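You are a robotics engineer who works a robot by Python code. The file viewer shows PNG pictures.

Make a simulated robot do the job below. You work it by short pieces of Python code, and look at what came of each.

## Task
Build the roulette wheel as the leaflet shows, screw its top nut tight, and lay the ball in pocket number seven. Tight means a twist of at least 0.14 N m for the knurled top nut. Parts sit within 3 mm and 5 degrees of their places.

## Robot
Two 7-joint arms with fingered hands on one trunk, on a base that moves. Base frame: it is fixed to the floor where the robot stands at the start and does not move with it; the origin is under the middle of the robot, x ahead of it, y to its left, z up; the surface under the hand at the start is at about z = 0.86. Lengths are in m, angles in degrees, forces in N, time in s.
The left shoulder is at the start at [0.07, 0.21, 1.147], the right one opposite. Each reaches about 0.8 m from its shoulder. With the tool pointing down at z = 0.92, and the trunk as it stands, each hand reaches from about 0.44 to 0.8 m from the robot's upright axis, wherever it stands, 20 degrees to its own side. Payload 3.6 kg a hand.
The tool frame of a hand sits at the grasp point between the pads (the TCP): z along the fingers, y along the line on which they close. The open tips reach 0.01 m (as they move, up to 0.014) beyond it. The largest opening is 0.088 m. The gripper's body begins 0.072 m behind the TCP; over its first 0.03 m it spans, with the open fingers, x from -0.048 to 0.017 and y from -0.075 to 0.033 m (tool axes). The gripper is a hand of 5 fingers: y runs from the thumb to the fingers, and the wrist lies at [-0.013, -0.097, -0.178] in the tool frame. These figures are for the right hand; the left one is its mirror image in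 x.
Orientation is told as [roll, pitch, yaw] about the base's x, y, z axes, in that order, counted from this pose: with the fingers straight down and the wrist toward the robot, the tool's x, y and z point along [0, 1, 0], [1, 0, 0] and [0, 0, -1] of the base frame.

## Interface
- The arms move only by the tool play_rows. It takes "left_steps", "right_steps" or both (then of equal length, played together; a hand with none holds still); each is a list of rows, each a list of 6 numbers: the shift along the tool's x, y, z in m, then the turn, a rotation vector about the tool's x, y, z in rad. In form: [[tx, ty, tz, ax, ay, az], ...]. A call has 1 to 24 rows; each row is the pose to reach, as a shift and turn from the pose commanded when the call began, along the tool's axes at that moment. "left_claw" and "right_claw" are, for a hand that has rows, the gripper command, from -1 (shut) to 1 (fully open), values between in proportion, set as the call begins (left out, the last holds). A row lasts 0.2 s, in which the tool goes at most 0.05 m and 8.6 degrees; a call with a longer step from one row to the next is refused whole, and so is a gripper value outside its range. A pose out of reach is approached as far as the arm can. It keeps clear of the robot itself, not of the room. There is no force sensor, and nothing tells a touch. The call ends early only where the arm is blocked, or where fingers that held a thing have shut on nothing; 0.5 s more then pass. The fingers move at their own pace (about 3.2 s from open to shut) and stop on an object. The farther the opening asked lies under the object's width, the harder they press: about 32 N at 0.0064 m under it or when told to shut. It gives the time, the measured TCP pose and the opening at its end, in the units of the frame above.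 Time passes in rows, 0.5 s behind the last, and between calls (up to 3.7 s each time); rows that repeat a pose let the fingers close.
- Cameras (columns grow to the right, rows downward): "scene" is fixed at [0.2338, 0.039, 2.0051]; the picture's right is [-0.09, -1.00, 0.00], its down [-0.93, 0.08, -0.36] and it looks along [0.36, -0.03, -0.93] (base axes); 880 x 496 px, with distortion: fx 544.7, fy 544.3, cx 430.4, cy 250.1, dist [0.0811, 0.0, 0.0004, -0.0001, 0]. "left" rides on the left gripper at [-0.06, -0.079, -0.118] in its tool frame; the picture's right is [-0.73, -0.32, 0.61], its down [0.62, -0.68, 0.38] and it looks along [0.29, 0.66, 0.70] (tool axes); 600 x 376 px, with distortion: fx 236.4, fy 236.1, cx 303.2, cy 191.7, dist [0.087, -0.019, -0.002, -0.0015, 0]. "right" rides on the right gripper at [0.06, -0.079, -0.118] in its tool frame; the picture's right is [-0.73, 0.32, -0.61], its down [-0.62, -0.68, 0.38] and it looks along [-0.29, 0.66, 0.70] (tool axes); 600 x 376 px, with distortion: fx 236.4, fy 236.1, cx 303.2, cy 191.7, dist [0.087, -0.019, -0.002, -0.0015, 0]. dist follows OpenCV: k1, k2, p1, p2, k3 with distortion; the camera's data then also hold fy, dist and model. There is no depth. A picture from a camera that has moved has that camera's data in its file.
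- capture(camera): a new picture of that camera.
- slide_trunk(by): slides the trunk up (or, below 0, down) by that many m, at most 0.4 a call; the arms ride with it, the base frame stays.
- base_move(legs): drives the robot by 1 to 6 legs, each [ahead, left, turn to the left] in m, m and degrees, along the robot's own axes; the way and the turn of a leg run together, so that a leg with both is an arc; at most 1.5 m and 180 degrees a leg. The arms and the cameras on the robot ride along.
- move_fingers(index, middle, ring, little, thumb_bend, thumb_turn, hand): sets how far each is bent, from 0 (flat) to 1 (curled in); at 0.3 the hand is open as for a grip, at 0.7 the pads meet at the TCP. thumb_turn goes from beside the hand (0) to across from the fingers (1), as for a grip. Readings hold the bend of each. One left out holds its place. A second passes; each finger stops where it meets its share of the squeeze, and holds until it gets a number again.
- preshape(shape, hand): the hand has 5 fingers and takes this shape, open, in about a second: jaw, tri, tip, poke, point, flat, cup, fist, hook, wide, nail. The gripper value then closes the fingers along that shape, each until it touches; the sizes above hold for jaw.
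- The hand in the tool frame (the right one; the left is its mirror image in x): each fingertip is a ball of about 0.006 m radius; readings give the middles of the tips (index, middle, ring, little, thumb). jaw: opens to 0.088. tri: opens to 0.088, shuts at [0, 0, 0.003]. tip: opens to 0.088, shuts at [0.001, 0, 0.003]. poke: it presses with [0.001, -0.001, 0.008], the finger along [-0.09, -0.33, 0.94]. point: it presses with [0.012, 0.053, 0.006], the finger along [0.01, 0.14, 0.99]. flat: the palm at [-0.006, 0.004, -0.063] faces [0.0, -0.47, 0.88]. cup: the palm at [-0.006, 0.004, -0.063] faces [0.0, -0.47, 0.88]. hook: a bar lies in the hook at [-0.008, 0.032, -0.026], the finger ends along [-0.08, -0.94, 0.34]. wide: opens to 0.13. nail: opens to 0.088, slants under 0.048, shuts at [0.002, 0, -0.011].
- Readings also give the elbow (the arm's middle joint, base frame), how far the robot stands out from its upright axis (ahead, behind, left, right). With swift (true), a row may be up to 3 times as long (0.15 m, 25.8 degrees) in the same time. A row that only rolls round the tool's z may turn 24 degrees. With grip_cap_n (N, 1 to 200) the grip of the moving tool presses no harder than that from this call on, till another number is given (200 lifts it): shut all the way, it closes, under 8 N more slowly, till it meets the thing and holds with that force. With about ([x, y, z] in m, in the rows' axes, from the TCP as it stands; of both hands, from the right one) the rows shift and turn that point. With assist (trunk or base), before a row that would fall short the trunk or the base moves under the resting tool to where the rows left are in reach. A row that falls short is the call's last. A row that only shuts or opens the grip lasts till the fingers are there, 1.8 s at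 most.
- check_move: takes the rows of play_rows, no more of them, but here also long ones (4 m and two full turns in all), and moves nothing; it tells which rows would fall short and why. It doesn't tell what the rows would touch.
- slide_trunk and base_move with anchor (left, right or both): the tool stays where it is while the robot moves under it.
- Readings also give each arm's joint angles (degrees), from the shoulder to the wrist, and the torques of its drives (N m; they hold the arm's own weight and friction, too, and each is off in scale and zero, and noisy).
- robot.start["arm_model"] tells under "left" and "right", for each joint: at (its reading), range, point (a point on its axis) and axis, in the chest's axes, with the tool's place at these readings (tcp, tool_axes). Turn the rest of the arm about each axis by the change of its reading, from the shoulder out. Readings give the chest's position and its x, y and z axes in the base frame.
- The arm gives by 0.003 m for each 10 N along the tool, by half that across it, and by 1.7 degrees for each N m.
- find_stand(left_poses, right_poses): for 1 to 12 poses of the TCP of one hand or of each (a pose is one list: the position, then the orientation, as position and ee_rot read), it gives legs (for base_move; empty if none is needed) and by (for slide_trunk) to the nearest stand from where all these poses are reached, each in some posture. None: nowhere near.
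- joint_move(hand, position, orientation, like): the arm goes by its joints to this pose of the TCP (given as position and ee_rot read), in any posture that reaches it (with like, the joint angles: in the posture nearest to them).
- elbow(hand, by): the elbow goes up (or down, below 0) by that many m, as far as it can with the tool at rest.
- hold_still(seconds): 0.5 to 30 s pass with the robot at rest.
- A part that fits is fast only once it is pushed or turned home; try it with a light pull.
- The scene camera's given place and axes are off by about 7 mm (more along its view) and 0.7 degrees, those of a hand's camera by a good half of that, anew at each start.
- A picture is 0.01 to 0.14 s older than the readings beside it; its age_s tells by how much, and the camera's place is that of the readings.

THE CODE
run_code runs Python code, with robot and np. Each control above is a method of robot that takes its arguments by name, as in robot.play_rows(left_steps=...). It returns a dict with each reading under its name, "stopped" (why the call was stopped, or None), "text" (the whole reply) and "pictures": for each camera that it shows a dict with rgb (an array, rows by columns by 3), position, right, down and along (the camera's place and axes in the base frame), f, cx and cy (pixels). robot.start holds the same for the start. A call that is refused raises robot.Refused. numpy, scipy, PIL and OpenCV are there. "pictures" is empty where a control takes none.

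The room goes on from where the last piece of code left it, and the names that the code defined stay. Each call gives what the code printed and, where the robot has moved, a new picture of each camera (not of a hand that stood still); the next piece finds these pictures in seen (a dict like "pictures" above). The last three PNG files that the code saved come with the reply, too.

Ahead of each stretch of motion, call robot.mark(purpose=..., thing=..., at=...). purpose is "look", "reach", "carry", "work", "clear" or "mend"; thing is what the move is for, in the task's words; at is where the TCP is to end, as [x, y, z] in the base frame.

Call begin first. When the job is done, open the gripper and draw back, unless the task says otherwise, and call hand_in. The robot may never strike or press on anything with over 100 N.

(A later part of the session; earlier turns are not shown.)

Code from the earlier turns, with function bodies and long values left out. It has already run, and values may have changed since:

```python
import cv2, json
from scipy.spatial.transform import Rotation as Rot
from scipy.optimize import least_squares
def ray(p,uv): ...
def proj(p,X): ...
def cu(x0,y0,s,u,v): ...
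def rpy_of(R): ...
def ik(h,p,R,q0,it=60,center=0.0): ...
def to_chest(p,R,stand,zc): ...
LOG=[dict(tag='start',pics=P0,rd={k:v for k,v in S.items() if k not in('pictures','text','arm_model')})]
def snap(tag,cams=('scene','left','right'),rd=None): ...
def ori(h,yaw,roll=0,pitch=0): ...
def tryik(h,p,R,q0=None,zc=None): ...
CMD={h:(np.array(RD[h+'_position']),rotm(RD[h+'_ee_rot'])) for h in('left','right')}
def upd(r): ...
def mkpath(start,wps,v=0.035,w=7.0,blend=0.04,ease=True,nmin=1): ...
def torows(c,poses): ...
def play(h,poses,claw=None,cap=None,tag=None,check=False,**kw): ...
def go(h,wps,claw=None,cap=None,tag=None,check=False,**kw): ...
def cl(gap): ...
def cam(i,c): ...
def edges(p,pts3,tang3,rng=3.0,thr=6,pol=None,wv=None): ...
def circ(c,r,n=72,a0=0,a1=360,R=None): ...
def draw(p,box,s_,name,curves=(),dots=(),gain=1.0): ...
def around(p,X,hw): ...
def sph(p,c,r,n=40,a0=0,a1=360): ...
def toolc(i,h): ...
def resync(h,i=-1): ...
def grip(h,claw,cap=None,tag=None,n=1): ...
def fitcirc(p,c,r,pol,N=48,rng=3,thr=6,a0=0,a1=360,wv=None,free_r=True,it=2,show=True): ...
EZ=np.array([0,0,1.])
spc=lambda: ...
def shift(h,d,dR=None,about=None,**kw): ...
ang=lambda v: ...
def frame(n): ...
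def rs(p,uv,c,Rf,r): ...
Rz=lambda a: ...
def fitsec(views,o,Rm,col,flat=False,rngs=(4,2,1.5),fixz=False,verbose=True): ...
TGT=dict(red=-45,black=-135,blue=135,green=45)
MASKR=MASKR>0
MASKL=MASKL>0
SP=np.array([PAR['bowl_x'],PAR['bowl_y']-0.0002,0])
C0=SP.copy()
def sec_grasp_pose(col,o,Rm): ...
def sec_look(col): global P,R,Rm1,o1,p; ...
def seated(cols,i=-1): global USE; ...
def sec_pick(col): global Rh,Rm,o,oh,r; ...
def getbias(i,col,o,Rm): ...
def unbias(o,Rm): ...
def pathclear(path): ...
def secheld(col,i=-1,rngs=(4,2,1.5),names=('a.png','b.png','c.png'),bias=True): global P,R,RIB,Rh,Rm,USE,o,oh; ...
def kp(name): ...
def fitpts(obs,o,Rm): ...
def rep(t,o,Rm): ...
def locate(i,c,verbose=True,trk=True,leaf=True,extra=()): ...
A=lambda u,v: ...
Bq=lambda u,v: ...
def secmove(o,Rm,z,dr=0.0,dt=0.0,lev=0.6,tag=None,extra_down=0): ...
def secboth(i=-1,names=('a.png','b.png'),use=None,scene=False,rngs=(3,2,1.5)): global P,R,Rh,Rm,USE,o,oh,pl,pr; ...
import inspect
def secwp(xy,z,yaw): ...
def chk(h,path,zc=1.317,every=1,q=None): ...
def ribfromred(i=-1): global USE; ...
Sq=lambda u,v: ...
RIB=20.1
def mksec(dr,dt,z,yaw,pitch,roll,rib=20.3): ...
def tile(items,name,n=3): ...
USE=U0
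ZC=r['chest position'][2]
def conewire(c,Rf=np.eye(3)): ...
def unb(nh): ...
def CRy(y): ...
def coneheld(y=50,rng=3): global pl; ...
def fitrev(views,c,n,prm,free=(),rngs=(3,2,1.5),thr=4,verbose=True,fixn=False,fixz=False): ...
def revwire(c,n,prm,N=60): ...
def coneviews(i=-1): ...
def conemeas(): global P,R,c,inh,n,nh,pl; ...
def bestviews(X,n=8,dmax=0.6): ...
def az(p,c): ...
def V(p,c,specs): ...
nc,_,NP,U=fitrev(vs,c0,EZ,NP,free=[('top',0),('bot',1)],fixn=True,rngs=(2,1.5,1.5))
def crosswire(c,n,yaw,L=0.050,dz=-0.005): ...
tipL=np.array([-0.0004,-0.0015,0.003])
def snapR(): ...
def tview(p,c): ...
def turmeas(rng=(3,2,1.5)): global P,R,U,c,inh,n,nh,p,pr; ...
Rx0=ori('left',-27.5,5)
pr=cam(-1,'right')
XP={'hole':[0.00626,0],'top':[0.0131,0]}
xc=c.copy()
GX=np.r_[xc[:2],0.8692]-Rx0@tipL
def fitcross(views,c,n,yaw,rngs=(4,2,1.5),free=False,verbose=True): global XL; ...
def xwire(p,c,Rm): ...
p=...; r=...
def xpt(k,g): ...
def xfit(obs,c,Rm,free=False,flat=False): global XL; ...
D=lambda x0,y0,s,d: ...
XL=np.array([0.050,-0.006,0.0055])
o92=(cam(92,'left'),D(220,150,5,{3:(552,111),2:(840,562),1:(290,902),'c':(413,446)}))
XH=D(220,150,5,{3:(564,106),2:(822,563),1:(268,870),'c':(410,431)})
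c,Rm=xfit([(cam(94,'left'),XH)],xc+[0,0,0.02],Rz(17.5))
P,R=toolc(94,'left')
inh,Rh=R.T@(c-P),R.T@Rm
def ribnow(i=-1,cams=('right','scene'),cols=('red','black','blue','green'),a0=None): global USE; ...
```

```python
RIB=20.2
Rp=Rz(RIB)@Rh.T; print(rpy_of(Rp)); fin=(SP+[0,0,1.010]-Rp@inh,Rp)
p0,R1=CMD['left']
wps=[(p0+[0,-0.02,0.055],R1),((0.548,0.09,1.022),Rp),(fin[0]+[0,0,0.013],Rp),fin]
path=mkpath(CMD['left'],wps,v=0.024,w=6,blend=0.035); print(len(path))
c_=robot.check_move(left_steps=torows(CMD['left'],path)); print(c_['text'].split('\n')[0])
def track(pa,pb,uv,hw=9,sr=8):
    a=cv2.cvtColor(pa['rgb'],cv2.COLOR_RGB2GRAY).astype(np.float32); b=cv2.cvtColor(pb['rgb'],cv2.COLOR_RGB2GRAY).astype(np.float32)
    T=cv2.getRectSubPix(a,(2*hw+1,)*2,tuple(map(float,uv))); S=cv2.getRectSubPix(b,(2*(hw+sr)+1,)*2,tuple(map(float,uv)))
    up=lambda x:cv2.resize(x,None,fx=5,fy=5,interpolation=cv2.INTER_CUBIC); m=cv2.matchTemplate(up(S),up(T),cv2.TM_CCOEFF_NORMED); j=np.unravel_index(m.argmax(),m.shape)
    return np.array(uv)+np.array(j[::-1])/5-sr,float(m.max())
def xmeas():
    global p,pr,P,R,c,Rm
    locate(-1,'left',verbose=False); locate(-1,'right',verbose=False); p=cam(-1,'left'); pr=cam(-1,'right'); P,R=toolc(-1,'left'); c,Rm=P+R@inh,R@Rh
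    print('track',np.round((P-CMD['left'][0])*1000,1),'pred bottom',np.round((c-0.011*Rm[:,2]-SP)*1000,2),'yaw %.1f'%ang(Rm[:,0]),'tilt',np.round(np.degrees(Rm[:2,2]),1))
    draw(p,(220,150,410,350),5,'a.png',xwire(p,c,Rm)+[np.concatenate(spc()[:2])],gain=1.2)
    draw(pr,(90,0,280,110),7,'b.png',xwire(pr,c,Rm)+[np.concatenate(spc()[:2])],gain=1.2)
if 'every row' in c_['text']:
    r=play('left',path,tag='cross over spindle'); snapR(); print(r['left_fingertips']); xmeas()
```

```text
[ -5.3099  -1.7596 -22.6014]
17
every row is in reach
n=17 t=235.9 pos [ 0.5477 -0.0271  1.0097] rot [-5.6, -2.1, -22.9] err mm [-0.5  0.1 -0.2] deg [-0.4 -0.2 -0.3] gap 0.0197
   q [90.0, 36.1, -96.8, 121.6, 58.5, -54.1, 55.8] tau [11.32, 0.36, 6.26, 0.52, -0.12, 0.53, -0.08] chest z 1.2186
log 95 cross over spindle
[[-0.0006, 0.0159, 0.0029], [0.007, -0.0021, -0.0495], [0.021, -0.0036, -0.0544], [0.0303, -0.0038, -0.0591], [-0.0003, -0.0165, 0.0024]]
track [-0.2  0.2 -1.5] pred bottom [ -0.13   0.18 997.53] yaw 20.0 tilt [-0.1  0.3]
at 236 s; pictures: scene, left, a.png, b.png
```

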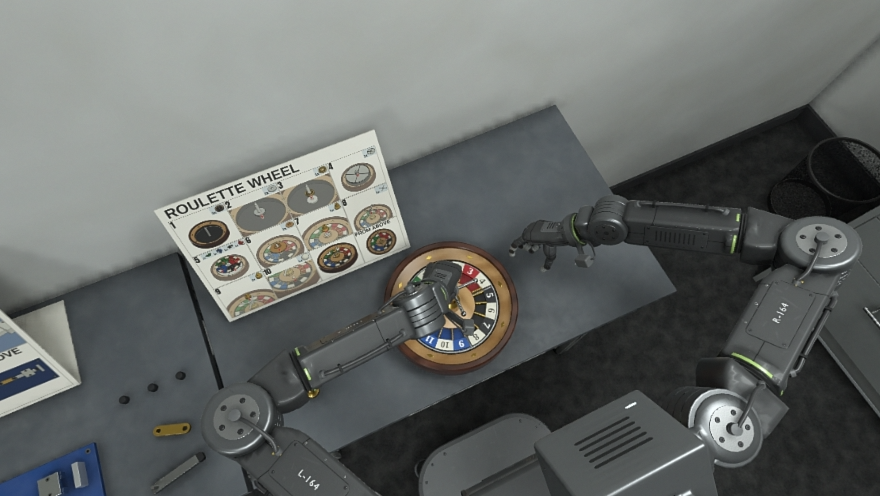

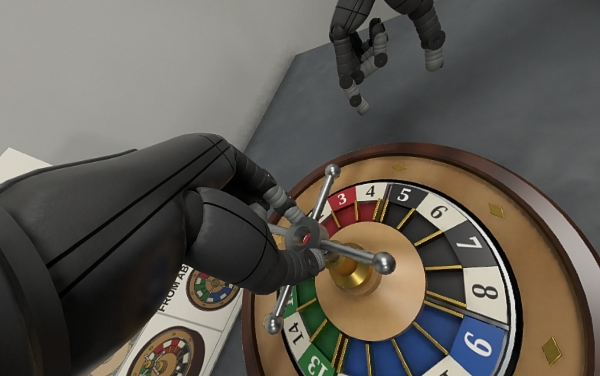

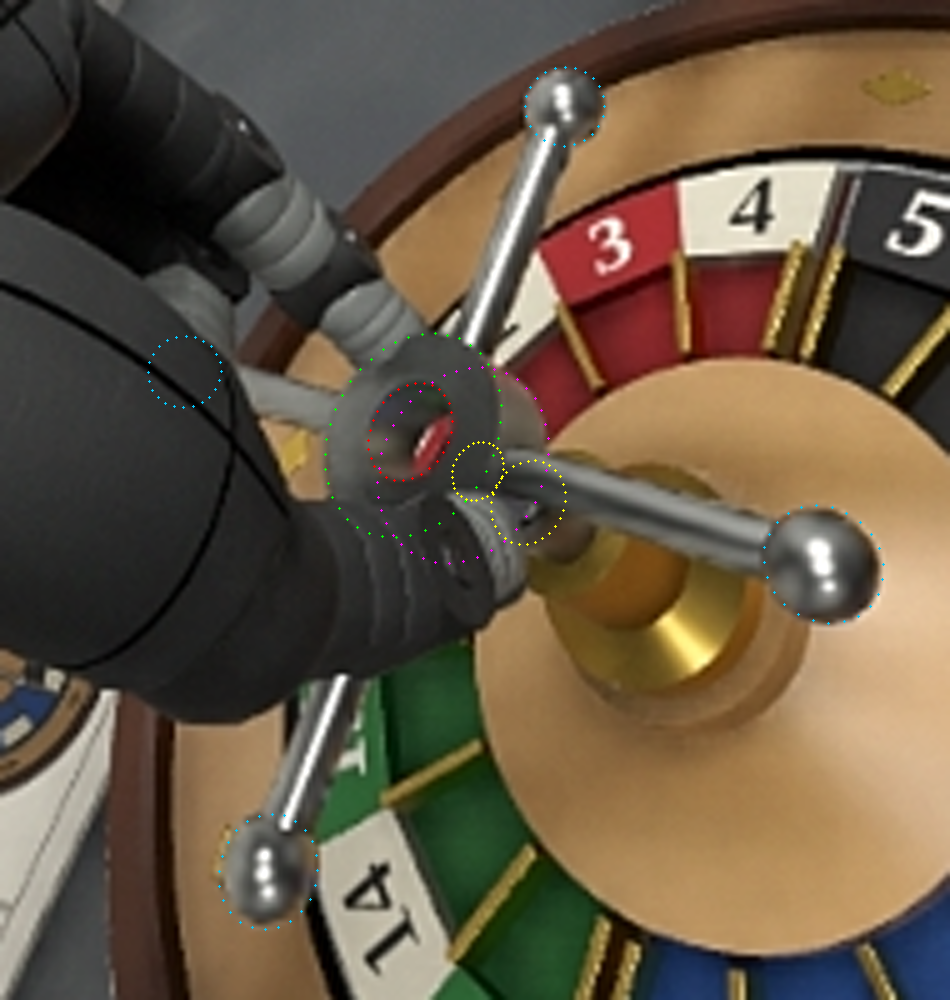

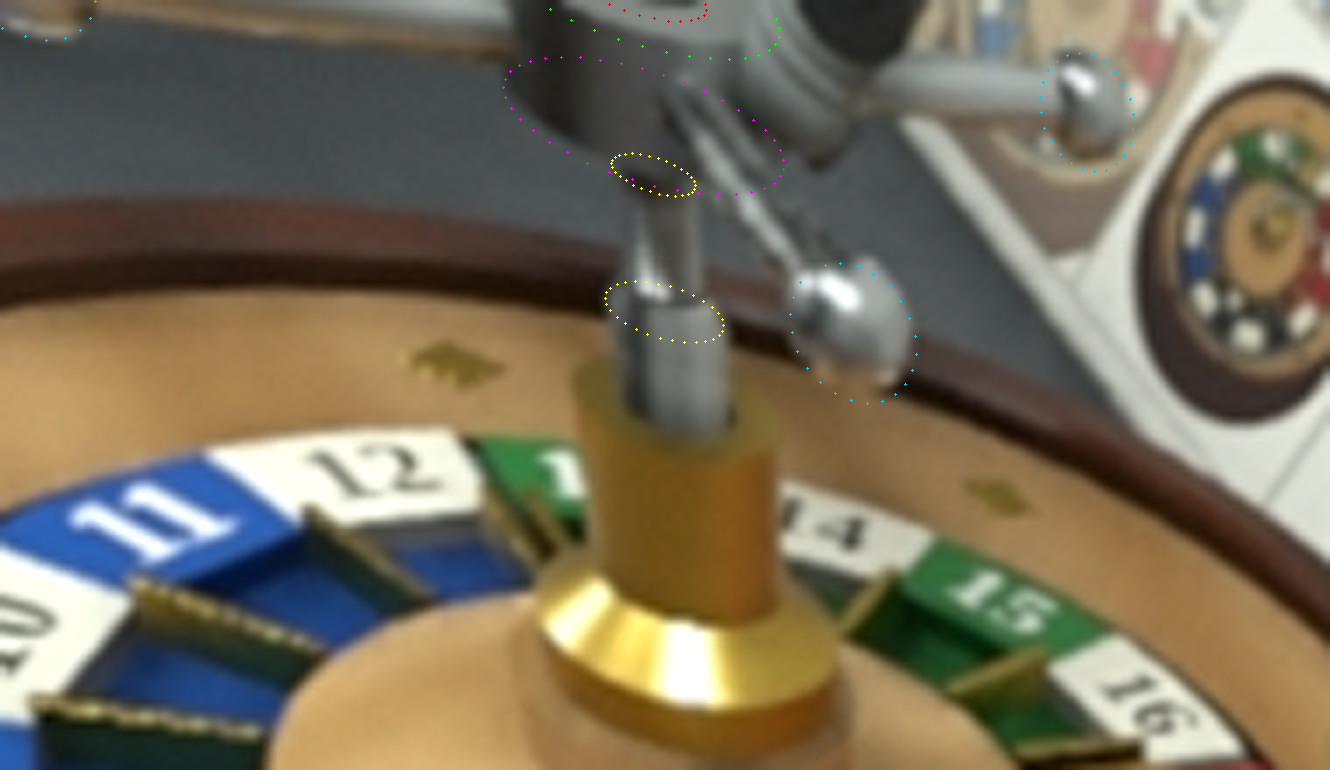

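```python
p0,R1=CMD['left']; d=np.array([0.0008,0,0])
r=go('left',[(p0+d+[0,0,-0.002],R1),(p0+d+[0,0,-0.015],R1)],v=0.0035,tag='cross on thread'); snapR(); print(r['left_fingertips']); xmeas()
```

```text
n=6 t=237.6 pos [ 0.5475 -0.0278  0.994 ] rot [-5.7, -1.9, -22.9] err mm [-1.5 -0.6 -0.9] deg [-0.4  0.  -0.3] gap 0.0197
   q [87.9, 35.9, -97.6, 121.3, 55.8, -53.5, 56.4] tau [10.5, -0.22, 5.96, 0.12, -0.21, 0.49, -0.04] chest z 1.2186
log 96 cross on thread
[[-0.0006, 0.0159, 0.0029], [0.007, -0.0021, -0.0495], [0.021, -0.0036, -0.0544], [0.0303, -0.0038, -0.0591], [-0.0003, -0.0165, 0.0024]]
track [-1.8 -0.1 -1.4] pred bottom [ -1.01  -0.15 982.6 ] yaw 20.0 tilt [-0.1  0.3]
at 238 s; pictures: scene, left, a.png, b.png
```

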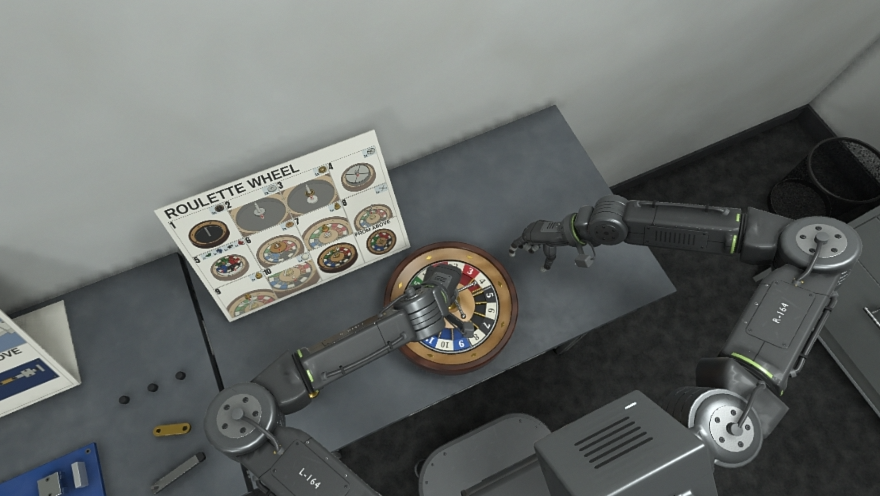

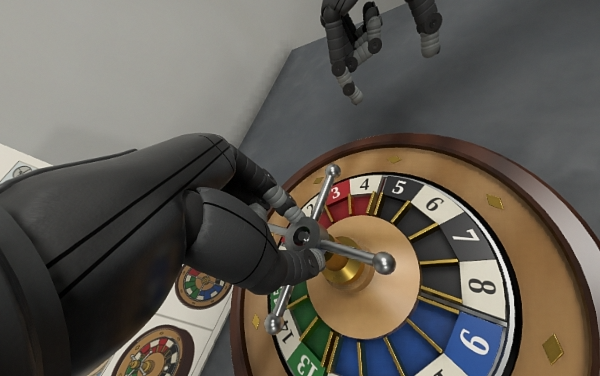

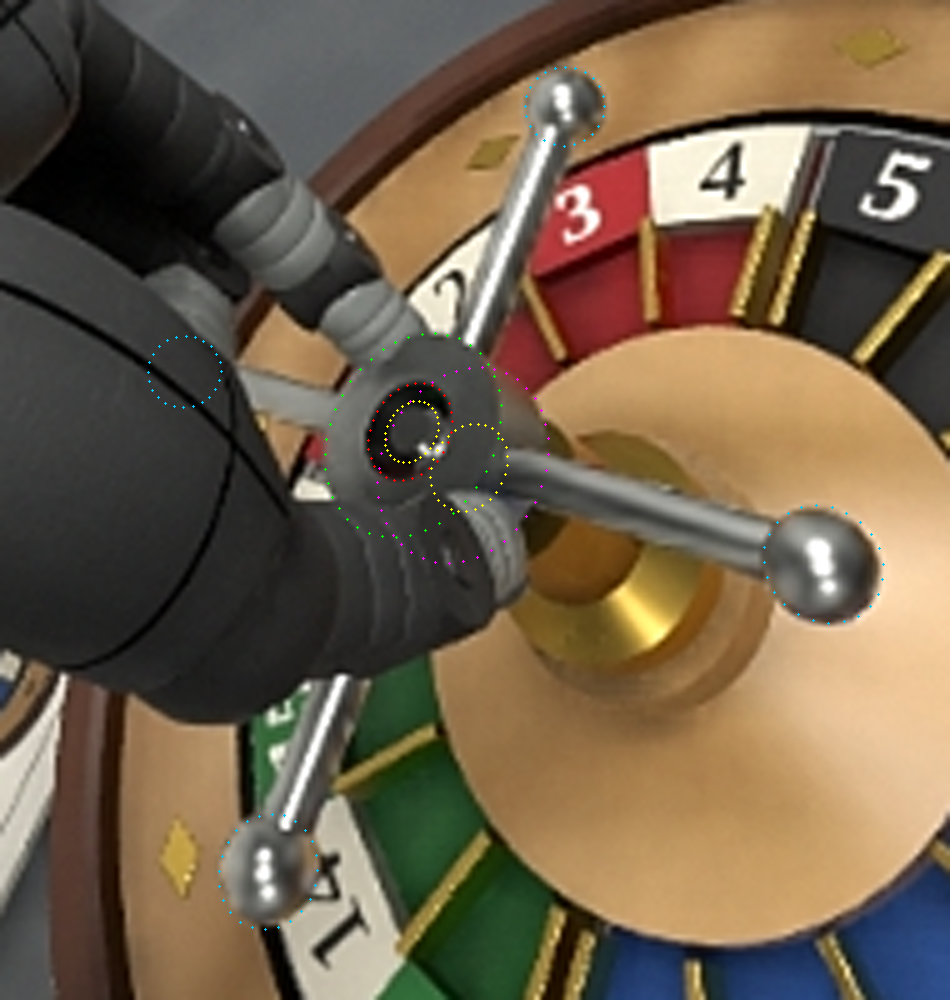

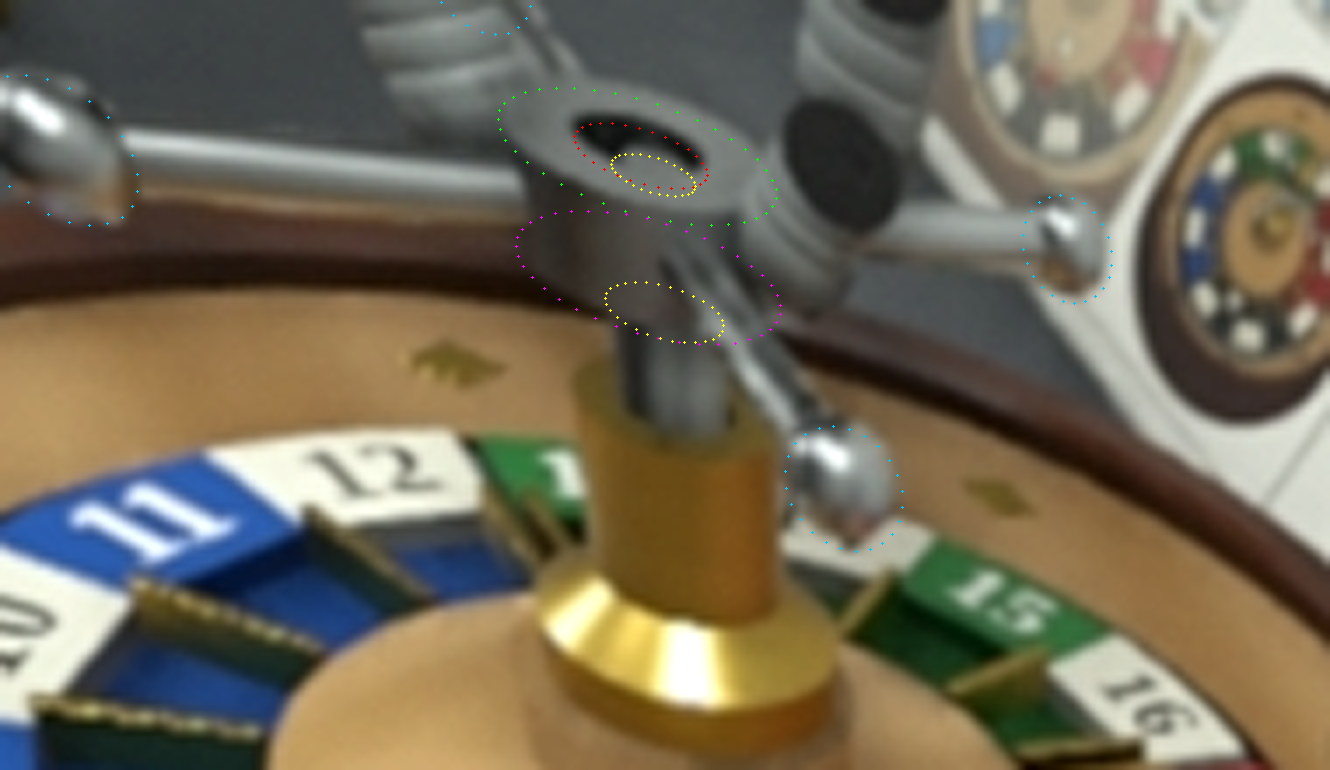

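```python
p0,R1=CMD['left']; d=np.array([0.0016,0.0002,0])
r=go('left',[(p0+d+[0,0,-0.0015],R1),(p0+d+[0,0,-0.015],R1)],v=0.0025,blend=0.001,tag='cross down'); snapR(); print(r['left_fingertips']); xmeas()
```

```text
n=8 t=239.5 pos [ 0.5498 -0.0277  0.9799] rot [-5.7, -1.9, -22.9] err mm [-0.8 -0.7 -0. ] deg [-0.4  0.  -0.3] gap 0.0196
   q [85.9, 35.4, -98.3, 120.1, 53.5, -52.5, 56.4] tau [10.51, -0.17, 6.02, 0.19, -0.3, 0.48, -0.03] chest z 1.2186
log 97 cross down
[[-0.0006, 0.0159, 0.0029], [0.007, -0.0021, -0.0495], [0.021, -0.0036, -0.0544], [0.0303, -0.0038, -0.0591], [-0.0006, -0.0169, 0.0032]]
track [-1.  -0.6 -1.7] pred bottom [  1.42  -0.4  967.27] yaw 20.0 tilt [-0.1  0.3]
at 240 s; pictures: scene, left, a.png, b.png
```

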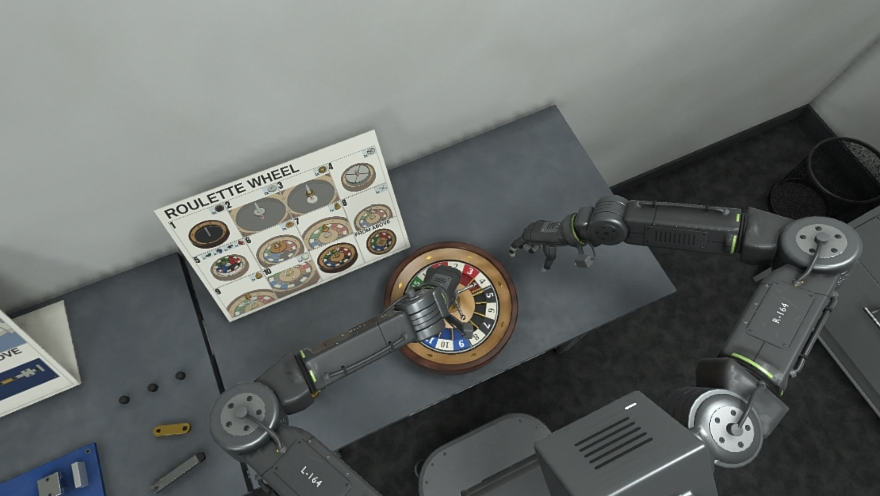

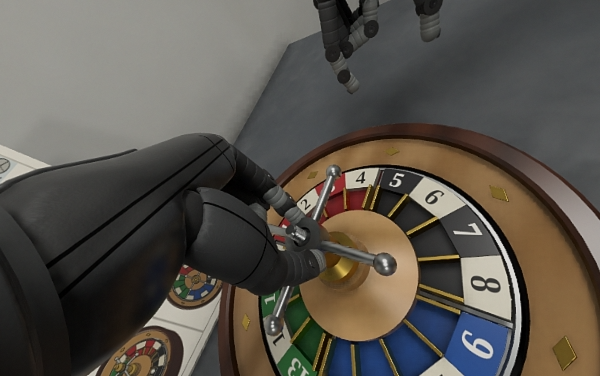

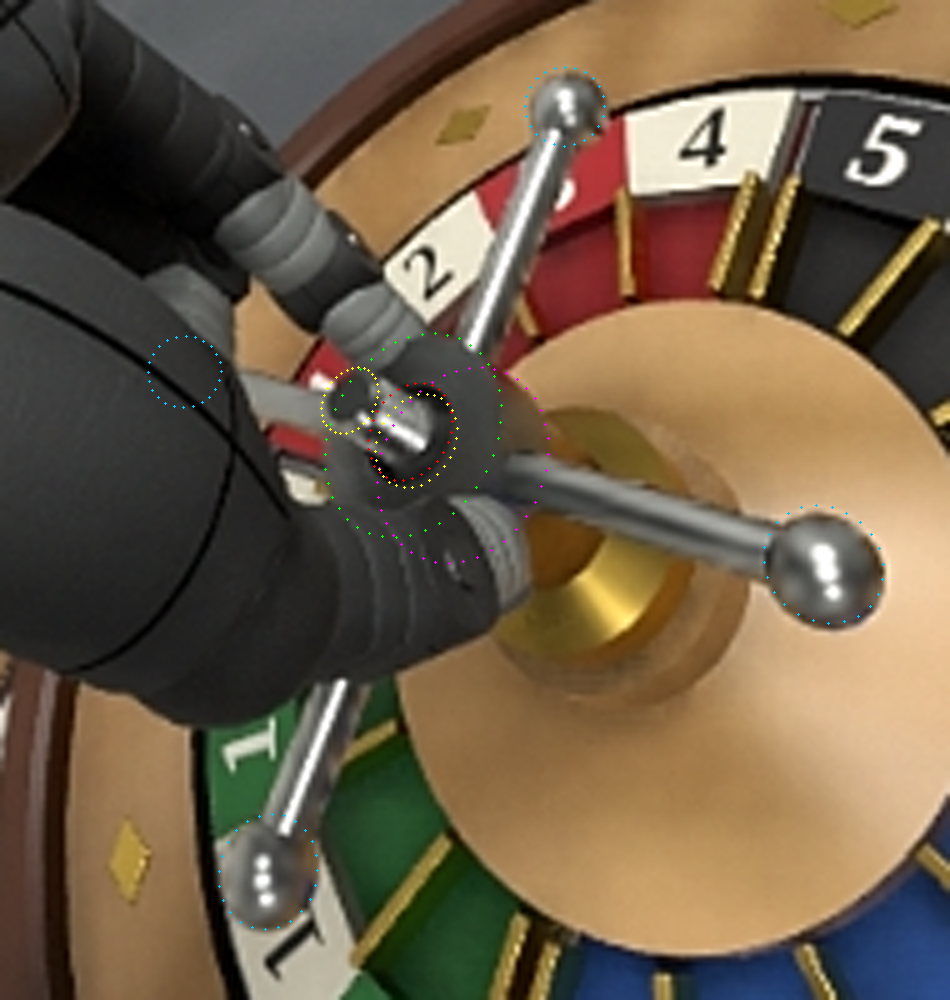

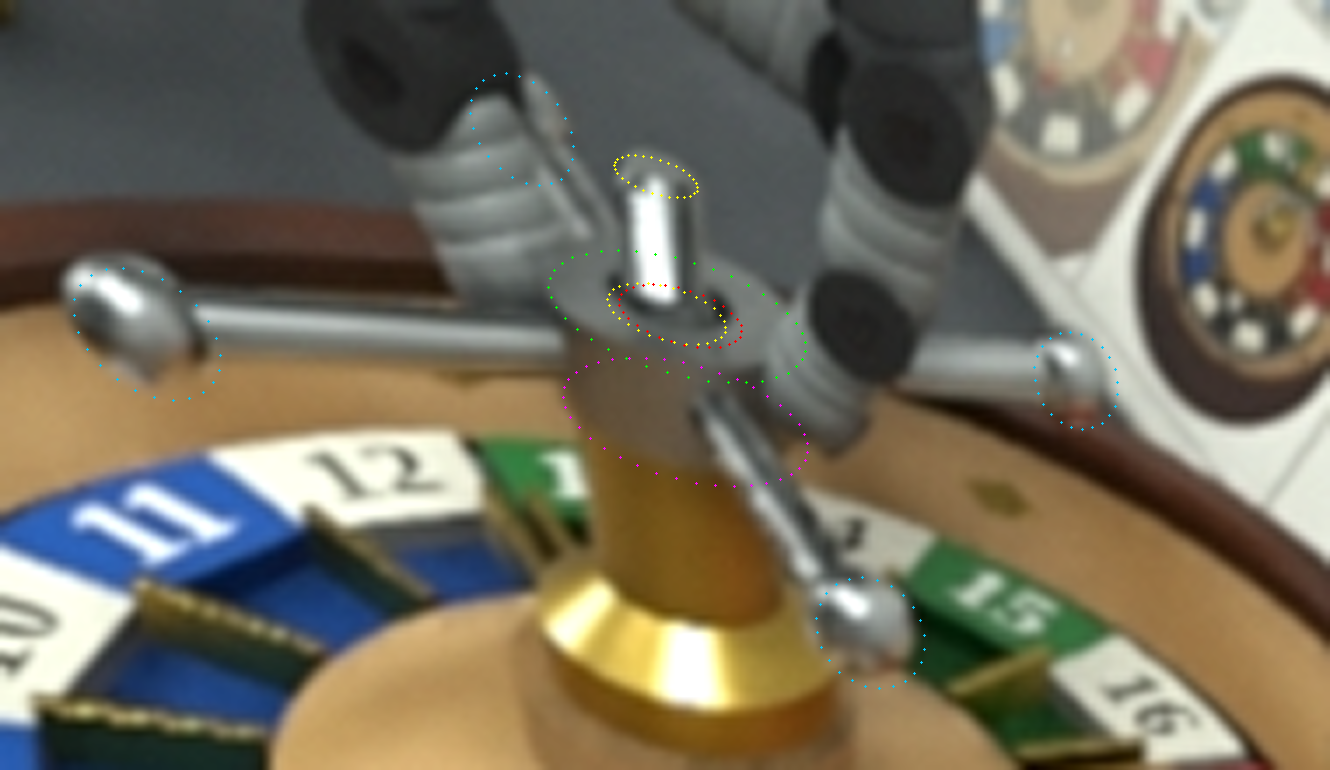

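```python
qL=np.array(LOG[-1]['rd']['left_joint angles']); print(ZC)
for yaw in (-60,-40,-20,0,20,40,60):
    print('nut yaw',yaw,tryik('left',np.r_[nc[:2],0.872],ori('left',yaw),qL,ZC),tryik('left',np.r_[nc[:2],0.96],ori('left',yaw),qL,ZC))
for sgn in (1,-1):
    q=qL.copy()
    for yaw in np.arange(-20,sgn*181,sgn*15):
        qq,e=tryik('left',SP+[0,0,0.995],ori('left',yaw),q,ZC); q=np.array(qq,float); print('spindle',yaw,qq,e)
        if e>0.01: break
print([ (k,v) for k,v in LOG[-1]['rd'].items() if 'allow' in k])
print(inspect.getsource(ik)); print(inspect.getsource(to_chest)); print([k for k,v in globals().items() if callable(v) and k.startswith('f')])
```

```text
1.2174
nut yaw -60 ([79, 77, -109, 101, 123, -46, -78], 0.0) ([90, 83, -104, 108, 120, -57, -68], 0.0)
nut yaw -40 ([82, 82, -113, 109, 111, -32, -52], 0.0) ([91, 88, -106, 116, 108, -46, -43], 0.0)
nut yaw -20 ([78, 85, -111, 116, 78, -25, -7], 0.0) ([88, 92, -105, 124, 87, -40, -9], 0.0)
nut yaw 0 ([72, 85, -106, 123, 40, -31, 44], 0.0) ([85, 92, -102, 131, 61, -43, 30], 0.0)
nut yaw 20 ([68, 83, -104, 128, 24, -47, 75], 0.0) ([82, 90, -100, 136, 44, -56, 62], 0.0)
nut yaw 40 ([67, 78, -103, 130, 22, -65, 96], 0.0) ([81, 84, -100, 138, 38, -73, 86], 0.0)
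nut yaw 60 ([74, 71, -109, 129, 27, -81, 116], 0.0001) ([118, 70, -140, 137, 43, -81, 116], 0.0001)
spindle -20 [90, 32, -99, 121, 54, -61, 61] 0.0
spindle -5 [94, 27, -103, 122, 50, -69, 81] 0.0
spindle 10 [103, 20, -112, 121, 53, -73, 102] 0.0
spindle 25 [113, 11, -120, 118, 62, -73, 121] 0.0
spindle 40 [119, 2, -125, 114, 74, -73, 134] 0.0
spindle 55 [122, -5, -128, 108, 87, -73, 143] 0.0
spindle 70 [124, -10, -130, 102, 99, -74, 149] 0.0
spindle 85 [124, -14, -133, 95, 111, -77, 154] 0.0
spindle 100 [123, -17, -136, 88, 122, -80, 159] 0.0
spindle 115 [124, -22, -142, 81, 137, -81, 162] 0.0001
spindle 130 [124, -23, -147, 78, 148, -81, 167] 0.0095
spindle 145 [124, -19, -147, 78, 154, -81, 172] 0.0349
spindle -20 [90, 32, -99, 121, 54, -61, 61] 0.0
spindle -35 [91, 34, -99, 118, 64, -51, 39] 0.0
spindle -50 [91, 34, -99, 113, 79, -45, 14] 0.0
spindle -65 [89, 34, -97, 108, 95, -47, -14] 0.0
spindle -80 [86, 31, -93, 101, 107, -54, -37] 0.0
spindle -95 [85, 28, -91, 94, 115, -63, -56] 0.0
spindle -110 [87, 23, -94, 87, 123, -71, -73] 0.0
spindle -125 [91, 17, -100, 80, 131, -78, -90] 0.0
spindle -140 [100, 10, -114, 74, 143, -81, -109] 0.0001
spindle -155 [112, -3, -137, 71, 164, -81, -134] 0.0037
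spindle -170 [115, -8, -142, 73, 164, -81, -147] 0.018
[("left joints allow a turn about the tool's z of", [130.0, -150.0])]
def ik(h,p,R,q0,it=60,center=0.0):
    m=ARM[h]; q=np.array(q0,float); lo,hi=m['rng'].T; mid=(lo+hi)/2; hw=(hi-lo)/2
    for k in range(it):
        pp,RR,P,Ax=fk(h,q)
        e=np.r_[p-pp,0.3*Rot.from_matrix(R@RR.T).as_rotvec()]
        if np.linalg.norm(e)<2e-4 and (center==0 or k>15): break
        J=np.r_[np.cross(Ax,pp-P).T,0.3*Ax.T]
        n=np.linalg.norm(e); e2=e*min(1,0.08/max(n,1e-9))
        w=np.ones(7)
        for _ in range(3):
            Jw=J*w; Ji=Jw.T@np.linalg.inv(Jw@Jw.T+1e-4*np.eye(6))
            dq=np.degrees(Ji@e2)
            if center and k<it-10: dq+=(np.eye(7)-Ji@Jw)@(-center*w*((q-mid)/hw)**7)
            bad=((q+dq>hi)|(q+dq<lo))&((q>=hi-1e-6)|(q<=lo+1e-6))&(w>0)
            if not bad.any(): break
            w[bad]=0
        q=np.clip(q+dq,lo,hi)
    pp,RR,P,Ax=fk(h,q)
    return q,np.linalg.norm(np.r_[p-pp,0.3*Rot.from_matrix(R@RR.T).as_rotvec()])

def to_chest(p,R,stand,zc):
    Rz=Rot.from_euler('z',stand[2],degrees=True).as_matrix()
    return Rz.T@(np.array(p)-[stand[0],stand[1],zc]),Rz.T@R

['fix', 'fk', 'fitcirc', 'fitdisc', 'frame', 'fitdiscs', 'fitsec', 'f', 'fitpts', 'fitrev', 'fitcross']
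at 240 s; pictures: none, as the robot has not moved
```

```python
r=shift('left',[-0.0003,0,-0.001],v=0.001)
p0,R1=CMD['left']
robot.mark(purpose='clear',thing='cross handle',at=(p0+[0,0,0.035]).tolist())
r=play('left',[(p0,R1)]*2,claw=cl(0.038),tag='cross released'); snapR(); print(r['left_fingertips'])
assert r['left_finger_gap']>0.032
Rn0=ori('left',15); tipN=np.array([0.0003,-0.001,0.003]); GN=np.r_[nc[:2],0.8688]-Rn0@tipN
robot.mark(purpose='reach',thing='knurled top nut',at=GN.tolist())
path=mkpath(CMD['left'],[(p0+[0,0,0.04],R1),((0.47,0.14,1.0),ori('left',-3,2)),(GN+[0,0,0.085],Rn0),(GN+[0,0,0.048],Rn0)],v=0.03,blend=0.015)
c_=robot.check_move(left_steps=torows(CMD['left'],path)); print(c_['text'].split('\n')[0]); assert 'every row' in c_['text']
r=play('left',path)
r=upd(robot.preshape(shape='tri',hand='left')); snap('over nut',rd=r); print(r['left_fingertips'])
locate(-1,'right'); pr=cam(-1,'right'); ps=cam(-1,'scene')
cX=SP+[0.0003,0,0.9785]
draw(pr,(90,0,280,130),7,'b.png',xwire(pr,cX,Rz(RIB)),gain=1.2)
draw(ps,(405,255,505,350),10,'c.png',xwire(ps,cX,Rz(RIB))[2:3],gain=1.1)
locate(-1,'left'); p=cam(-1,'left'); NP['bot'][0]=NP['top'][0]
draw(p,around(p,nc,50),9,'a.png',revwire(nc,EZ,NP,40)+[sph(p,nc+[0,0,0.0135],0.007,24)[0]],gain=1.3)
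```

```text
n=3 t=240.2 pos [ 0.5498 -0.0277  0.9799] rot [-5.6, -2.0, -22.9] err mm [-0.5 -0.7  1. ] deg [-0.4 -0.1 -0.3] gap 0.0196
   q [85.9, 35.4, -98.3, 120.0, 53.5, -52.5, 56.4] tau [10.86, 0.24, 6.1, 0.33, -0.27, 0.44, -0.05] chest z 1.2186
n=2 t=241.8 pos [ 0.5501 -0.0278  0.9798] rot [-5.6, -2.0, -22.9] err mm [-0.2 -0.8  0.9] deg [-0.4 -0.1 -0.3] gap 0.0373
   q [85.9, 35.4, -98.3, 120.0, 53.5, -52.5, 56.5] tau [10.72, 0.1, 5.81, 0.64, -0.13, 0.33, -0.04] chest z 1.2186
log 98 cross released
[[0.0001, 0.0247, 0.0036], [0.0072, -0.0028, -0.0395], [0.0211, -0.0064, -0.0473], [0.0302, -0.007, -0.0521], [0.0002, -0.0258, 0.0028]]
every row is in reach
n=16 t=246.2 pos [0.4074 0.2692 0.9198] rot [-0.2, 0.1, 14.8] err mm [ 0.5 -1.3 -0. ] deg [-0.2  0.  -0.2] gap 0.0374
   q [78.0, 87.7, -104.6, 131.4, 37.8, -46.7, 60.7] tau [5.06, 1.63, 5.01, 0.88, -0.09, 0.15, -0.02] chest z 1.2175
log 99 over nut
[[-0.0073, 0.0486, 0.0018], [0.006, 0.0467, 0.0039], [0.0211, -0.0064, -0.0473], [0.0302, -0.007, -0.0521], [0.0005, -0.0484, 0.0005]]
locate right 226 18 [ 0.38  1.   -1.82] [-0.081  0.072 -0.07 ] res 0.13
locate left 0 28 [0.33 0.06 0.61] [-0.011  0.029  0.043] res 0.08
at 247 s; pictures: scene, left, b.png, c.png, a.png
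```

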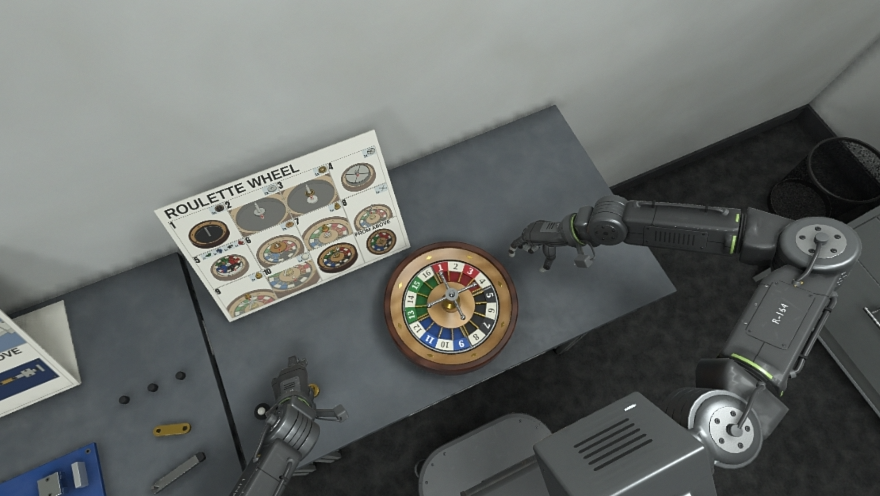

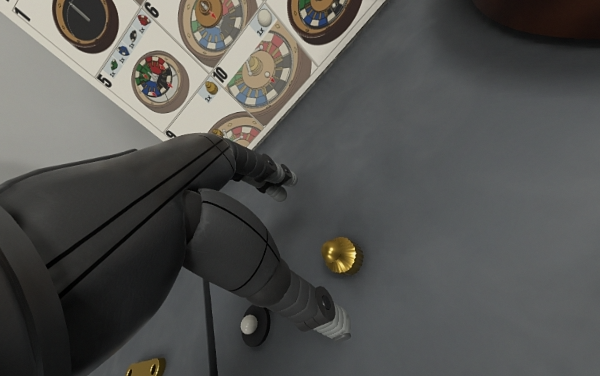

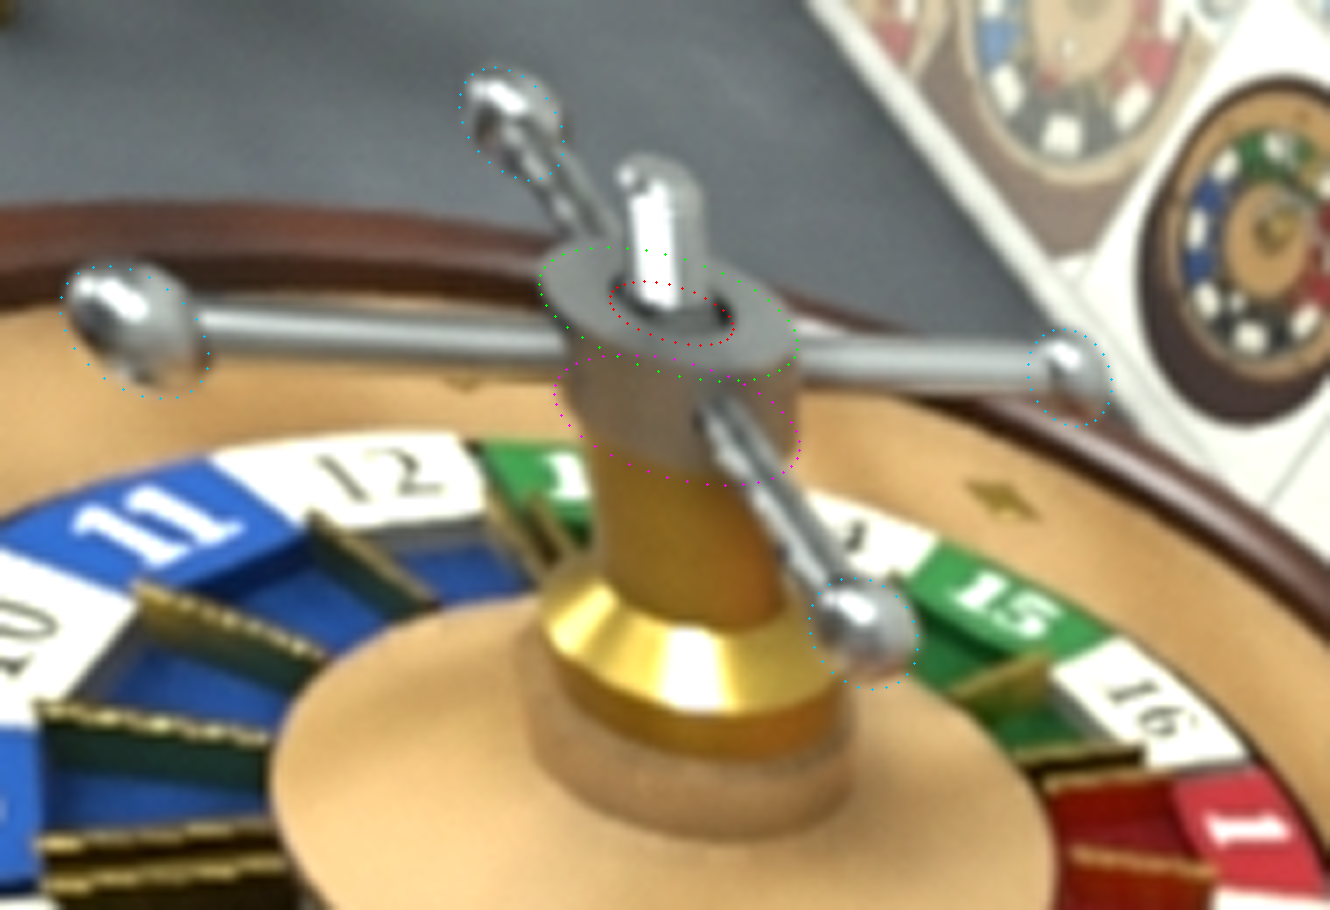

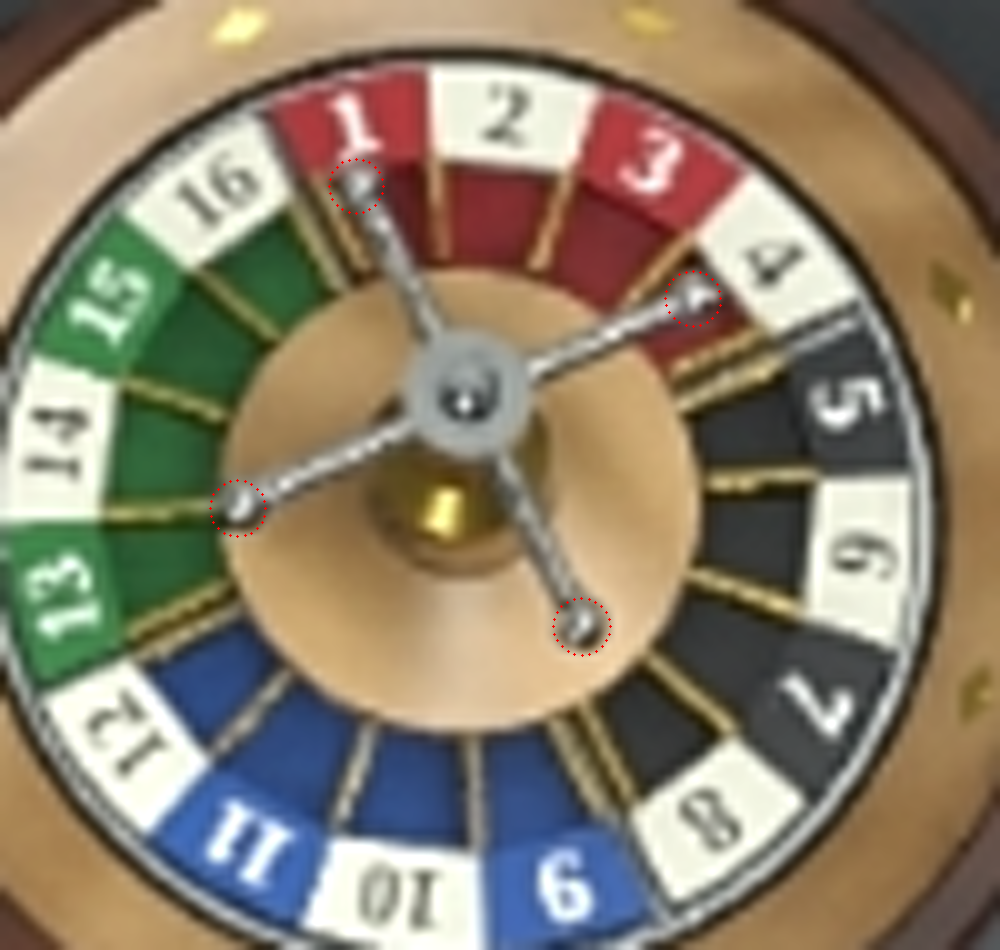

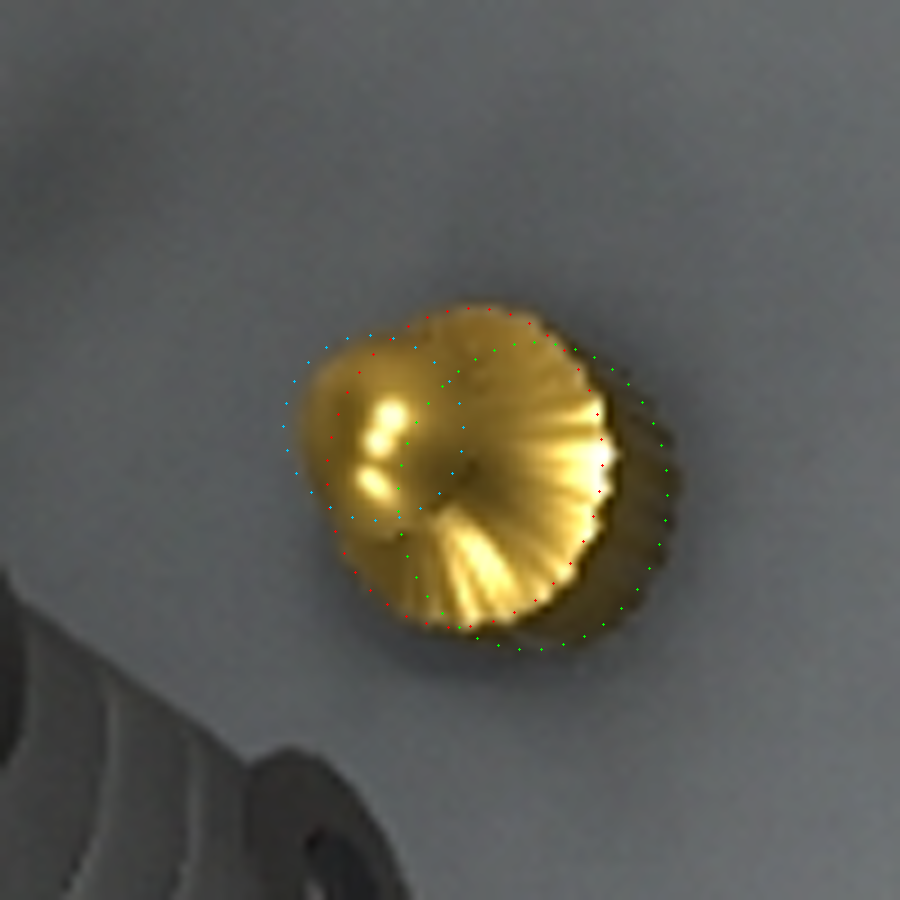

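```python
NG=np.array([0.013,-0.013,0.0125,0.007])   # r, dz bottom, dz finial, r finial
def fitnut(views,c,n,rngs=(3,2,1.5),free=False,fixn=False,fixxy=False,verbose=True,wv=(1,0,-1)):
    """views: (cam,[(kind,a0,a1,N)]) kind top/bot (angles from the camera's azimuth) or fin (picture angles)"""
    global NG
    c=np.array(c,float); n=np.array(n,float); items=[(p,g) for p,gs in views for g in gs]
    for rg in rngs:
        U=[]
        for p,(k,a0,a1,N) in items:
            a=az(p,c)
            cv_=sph(p,c+n*NG[2],NG[3],N,a0,a1) if k=='fin' else circ(c+n*(NG[1] if k=='bot' else 0),NG[0],N,a+a0,a+a1,frame(n))
            U.append(edges(p,*cv_,rng=min(rg,2) if p['f']>300 else rg,thr=3)[0])
        x0=np.r_[c,n[:2]/n[2],NG]; w=np.r_[[1e-6 if fixxy else 0.02]*2,0.02,[1e-6 if fixn else 0.3]*2,[0.004 if free else 1e-7]*4]
        def f(x,sep=False):
            Rf=frame(np.r_[x[3:5],1]); g=x[5:]; e=[]
            for uv,(p,s) in zip(U,items):
                if len(uv)<2: continue
                if s[0]=='fin':
                    d=x[:3]+Rf[:,2]*g[2]-p['position']; L=np.linalg.norm(d); e.append((np.arccos(np.clip(ray(p,uv)@d/L,-1,1))-np.arcsin(g[3]/L))*p['f'])
                else: e.append(rs(p,uv,x[:3]+Rf[:,2]*(g[1] if s[0]=='bot' else 0),Rf,g[0]))
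            return e if sep else np.concatenate(e+[(x-x0)/w])
        so=least_squares(f,x0,loss='soft_l1' if rg>2 else 'cauchy',f_scale=0.35,x_scale=[1e-3]*3+[1e-2]*2+[1e-3]*4)
        c=so.x[:3]; n=np.r_[so.x[3:5],1]; n/=np.linalg.norm(n); e=f(so.x,True)
        if free: NG=so.x[5:]
    if verbose: print('nut',c,'tilt',np.round(np.degrees(n[:2]),1),np.round(NG*1000,2) if free else '',['%d:%.2f/%.2f'%(len(x),np.median(x),np.median(np.abs(x))) for x in e])
    return c,n,U
def nutwire(p,c,n): return [circ(c,NG[0],40,R=frame(n))[0],circ(c+n*NG[1],NG[0],40,R=frame(n))[0],sph(p,c+n*NG[2],NG[3],24)[0]]
side=[('top',-120,120,24),('bot',-70,70,12),('fin',160,380,16)]
vs=[(cam(76,'right'),side),(cam(80,'right'),side),(cam(78,'right'),side),(cam(4,'left'),side),(cam(99,'left'),[('top',-130,130,50),('bot',-70,70,20),('fin',130,270,16)])]
nc,n,U=fitnut(vs,nc,EZ,free=True,fixn=True,rngs=(2,2,1.5))
tile([draw(p,around(p,nc+[0,0,0.004],30),7,None,nutwire(p,nc,EZ),gain=1.3) for p,_ in vs],'a.png')
c,n,U=fitnut(vs[-1:],nc,EZ,fixn=True); fitnut(vs[-1:],nc,EZ)
print(toolc(-1,'left')[0],CMD['left'][0])
```

```text
nut [0.4059 0.2703 0.8733] tilt [-0.  0.] [ 13.05 -12.83   9.33   8.15] ['23:-0.06/0.10', '12:-0.28/0.28', '12:0.02/0.13', '24:-0.17/0.22', '12:-0.04/0.24', '10:-0.28/0.43', '21:-0.17/0.22', '12:-0.28/0.28', '11:-0.00/0.30', '24:0.05/0.10', '12:0.31/0.31', '11:0.08/0.12', '50:0.06/0.16', '17:0.42/0.42', '13:-0.01/0.12']
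nut [0.4056 0.2699 0.8739] tilt [0. 0.]  ['50:-0.09/0.21', '17:0.17/0.31', '12:0.09/0.12']
nut [0.4056 0.27   0.8736] tilt [0.2 0.8]  ['50:-0.04/0.18', '17:0.09/0.26', '13:0.02/0.13']
[0.4075 0.2703 0.918 ] [0.4069 0.2705 0.9198]
at 247 s; pictures: a.png
```

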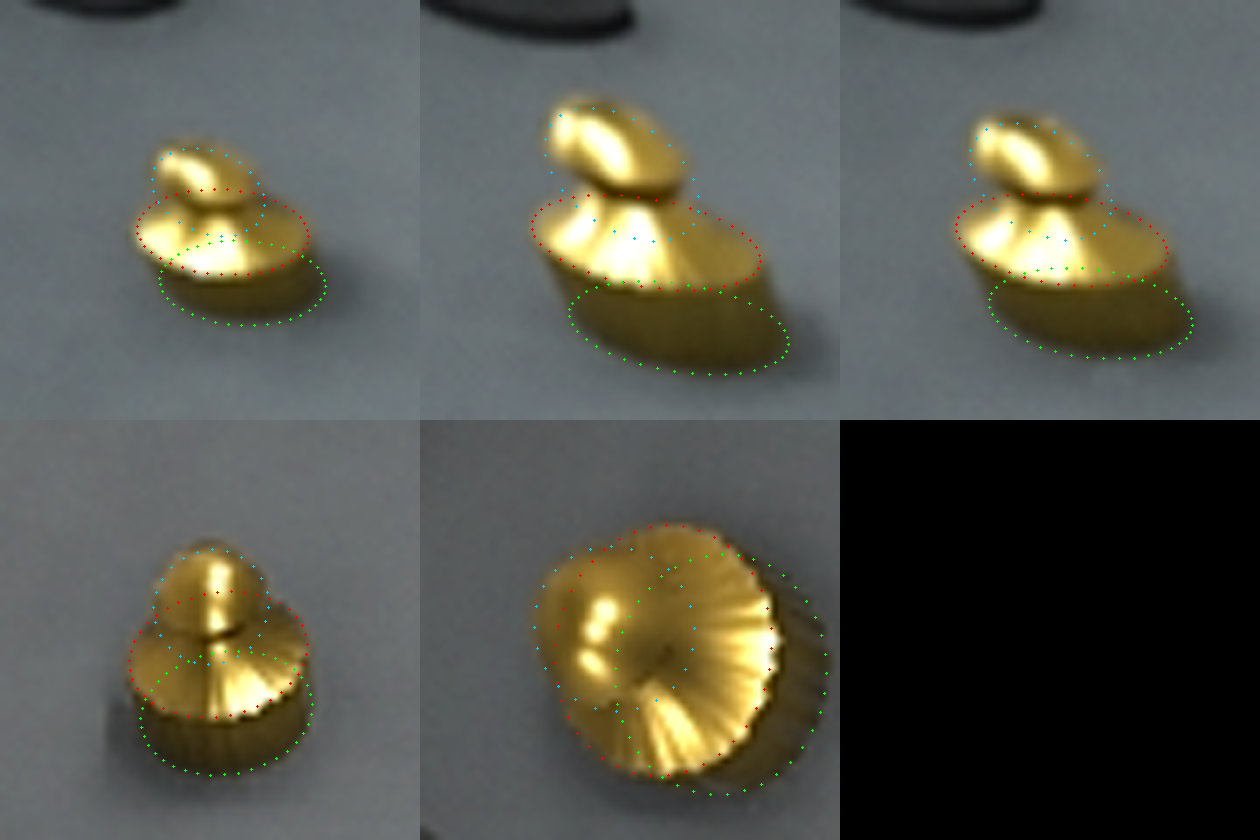

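```python
NG[2:]=[0.0115,0.007]
resync('left'); tipN=np.array([0.0,-0.0005,0.003]); GN=np.r_[nc[:2],0.8692]-Rn0@tipN
r=go('left',[(GN+[0,0,0.03],Rn0),(GN,Rn0)],v=0.008,claw=cl(0.036),tag='at nut'); print(r['left_fingertips'])
locate(-1,'left'); p=cam(-1,'left'); P,R=toolc(-1,'left')
c,n,U=fitnut([(p,[('top',-20,140,40)])],nc,EZ,fixn=True)
c2,_,_=fitcirc(p,nc,0.0131,None,a0=az(p,nc)-20,a1=az(p,nc)+140,free_r=False)
print('tips rel',np.round((np.array(r['left_fingertips'])[[0,1,4]]@R.T+P-c2)@Rz(15)*1000,1))
draw(p,(250,180,370,300),8,'a.png',nutwire(p,c2,EZ),gain=1.3)
```

```text
n=8 t=249.1 pos [0.4073 0.2702 0.874 ] rot [0.1, 0.0, 14.7] err mm [ 1.  -0.3  1.8] deg [ 0.1  0.  -0.3] gap 0.0366
   q [71.9, 83.9, -107.2, 126.8, 26.7, -42.4, 68.8] tau [4.83, 3.25, 4.42, 1.24, -0.17, 0.27, -0.02] chest z 1.2175
log 100 at nut
[[-0.0065, 0.0244, 0.0031], [0.0074, 0.024, 0.0027], [0.0207, -0.0064, -0.0461], [0.031, -0.0074, -0.0517], [0.0002, -0.0248, 0.0017]]
locate left 0 16 [ 0.47 -0.28  0.52] [ 0.017  0.073 -0.008] res 0.08
nut [0.4051 0.2695 0.8745] tilt [-0.  0.]  ['40:0.02/0.21']
circle [0.4058 0.2702 0.8733] r 0.0131 n 48 sd 0.24
tips rel [[ 25.   -5.5  -4.4]
 [ 24.7   8.4  -3.9]
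 [-24.2   1.3  -2.9]]
at 249 s; pictures: scene, left, a.png
```

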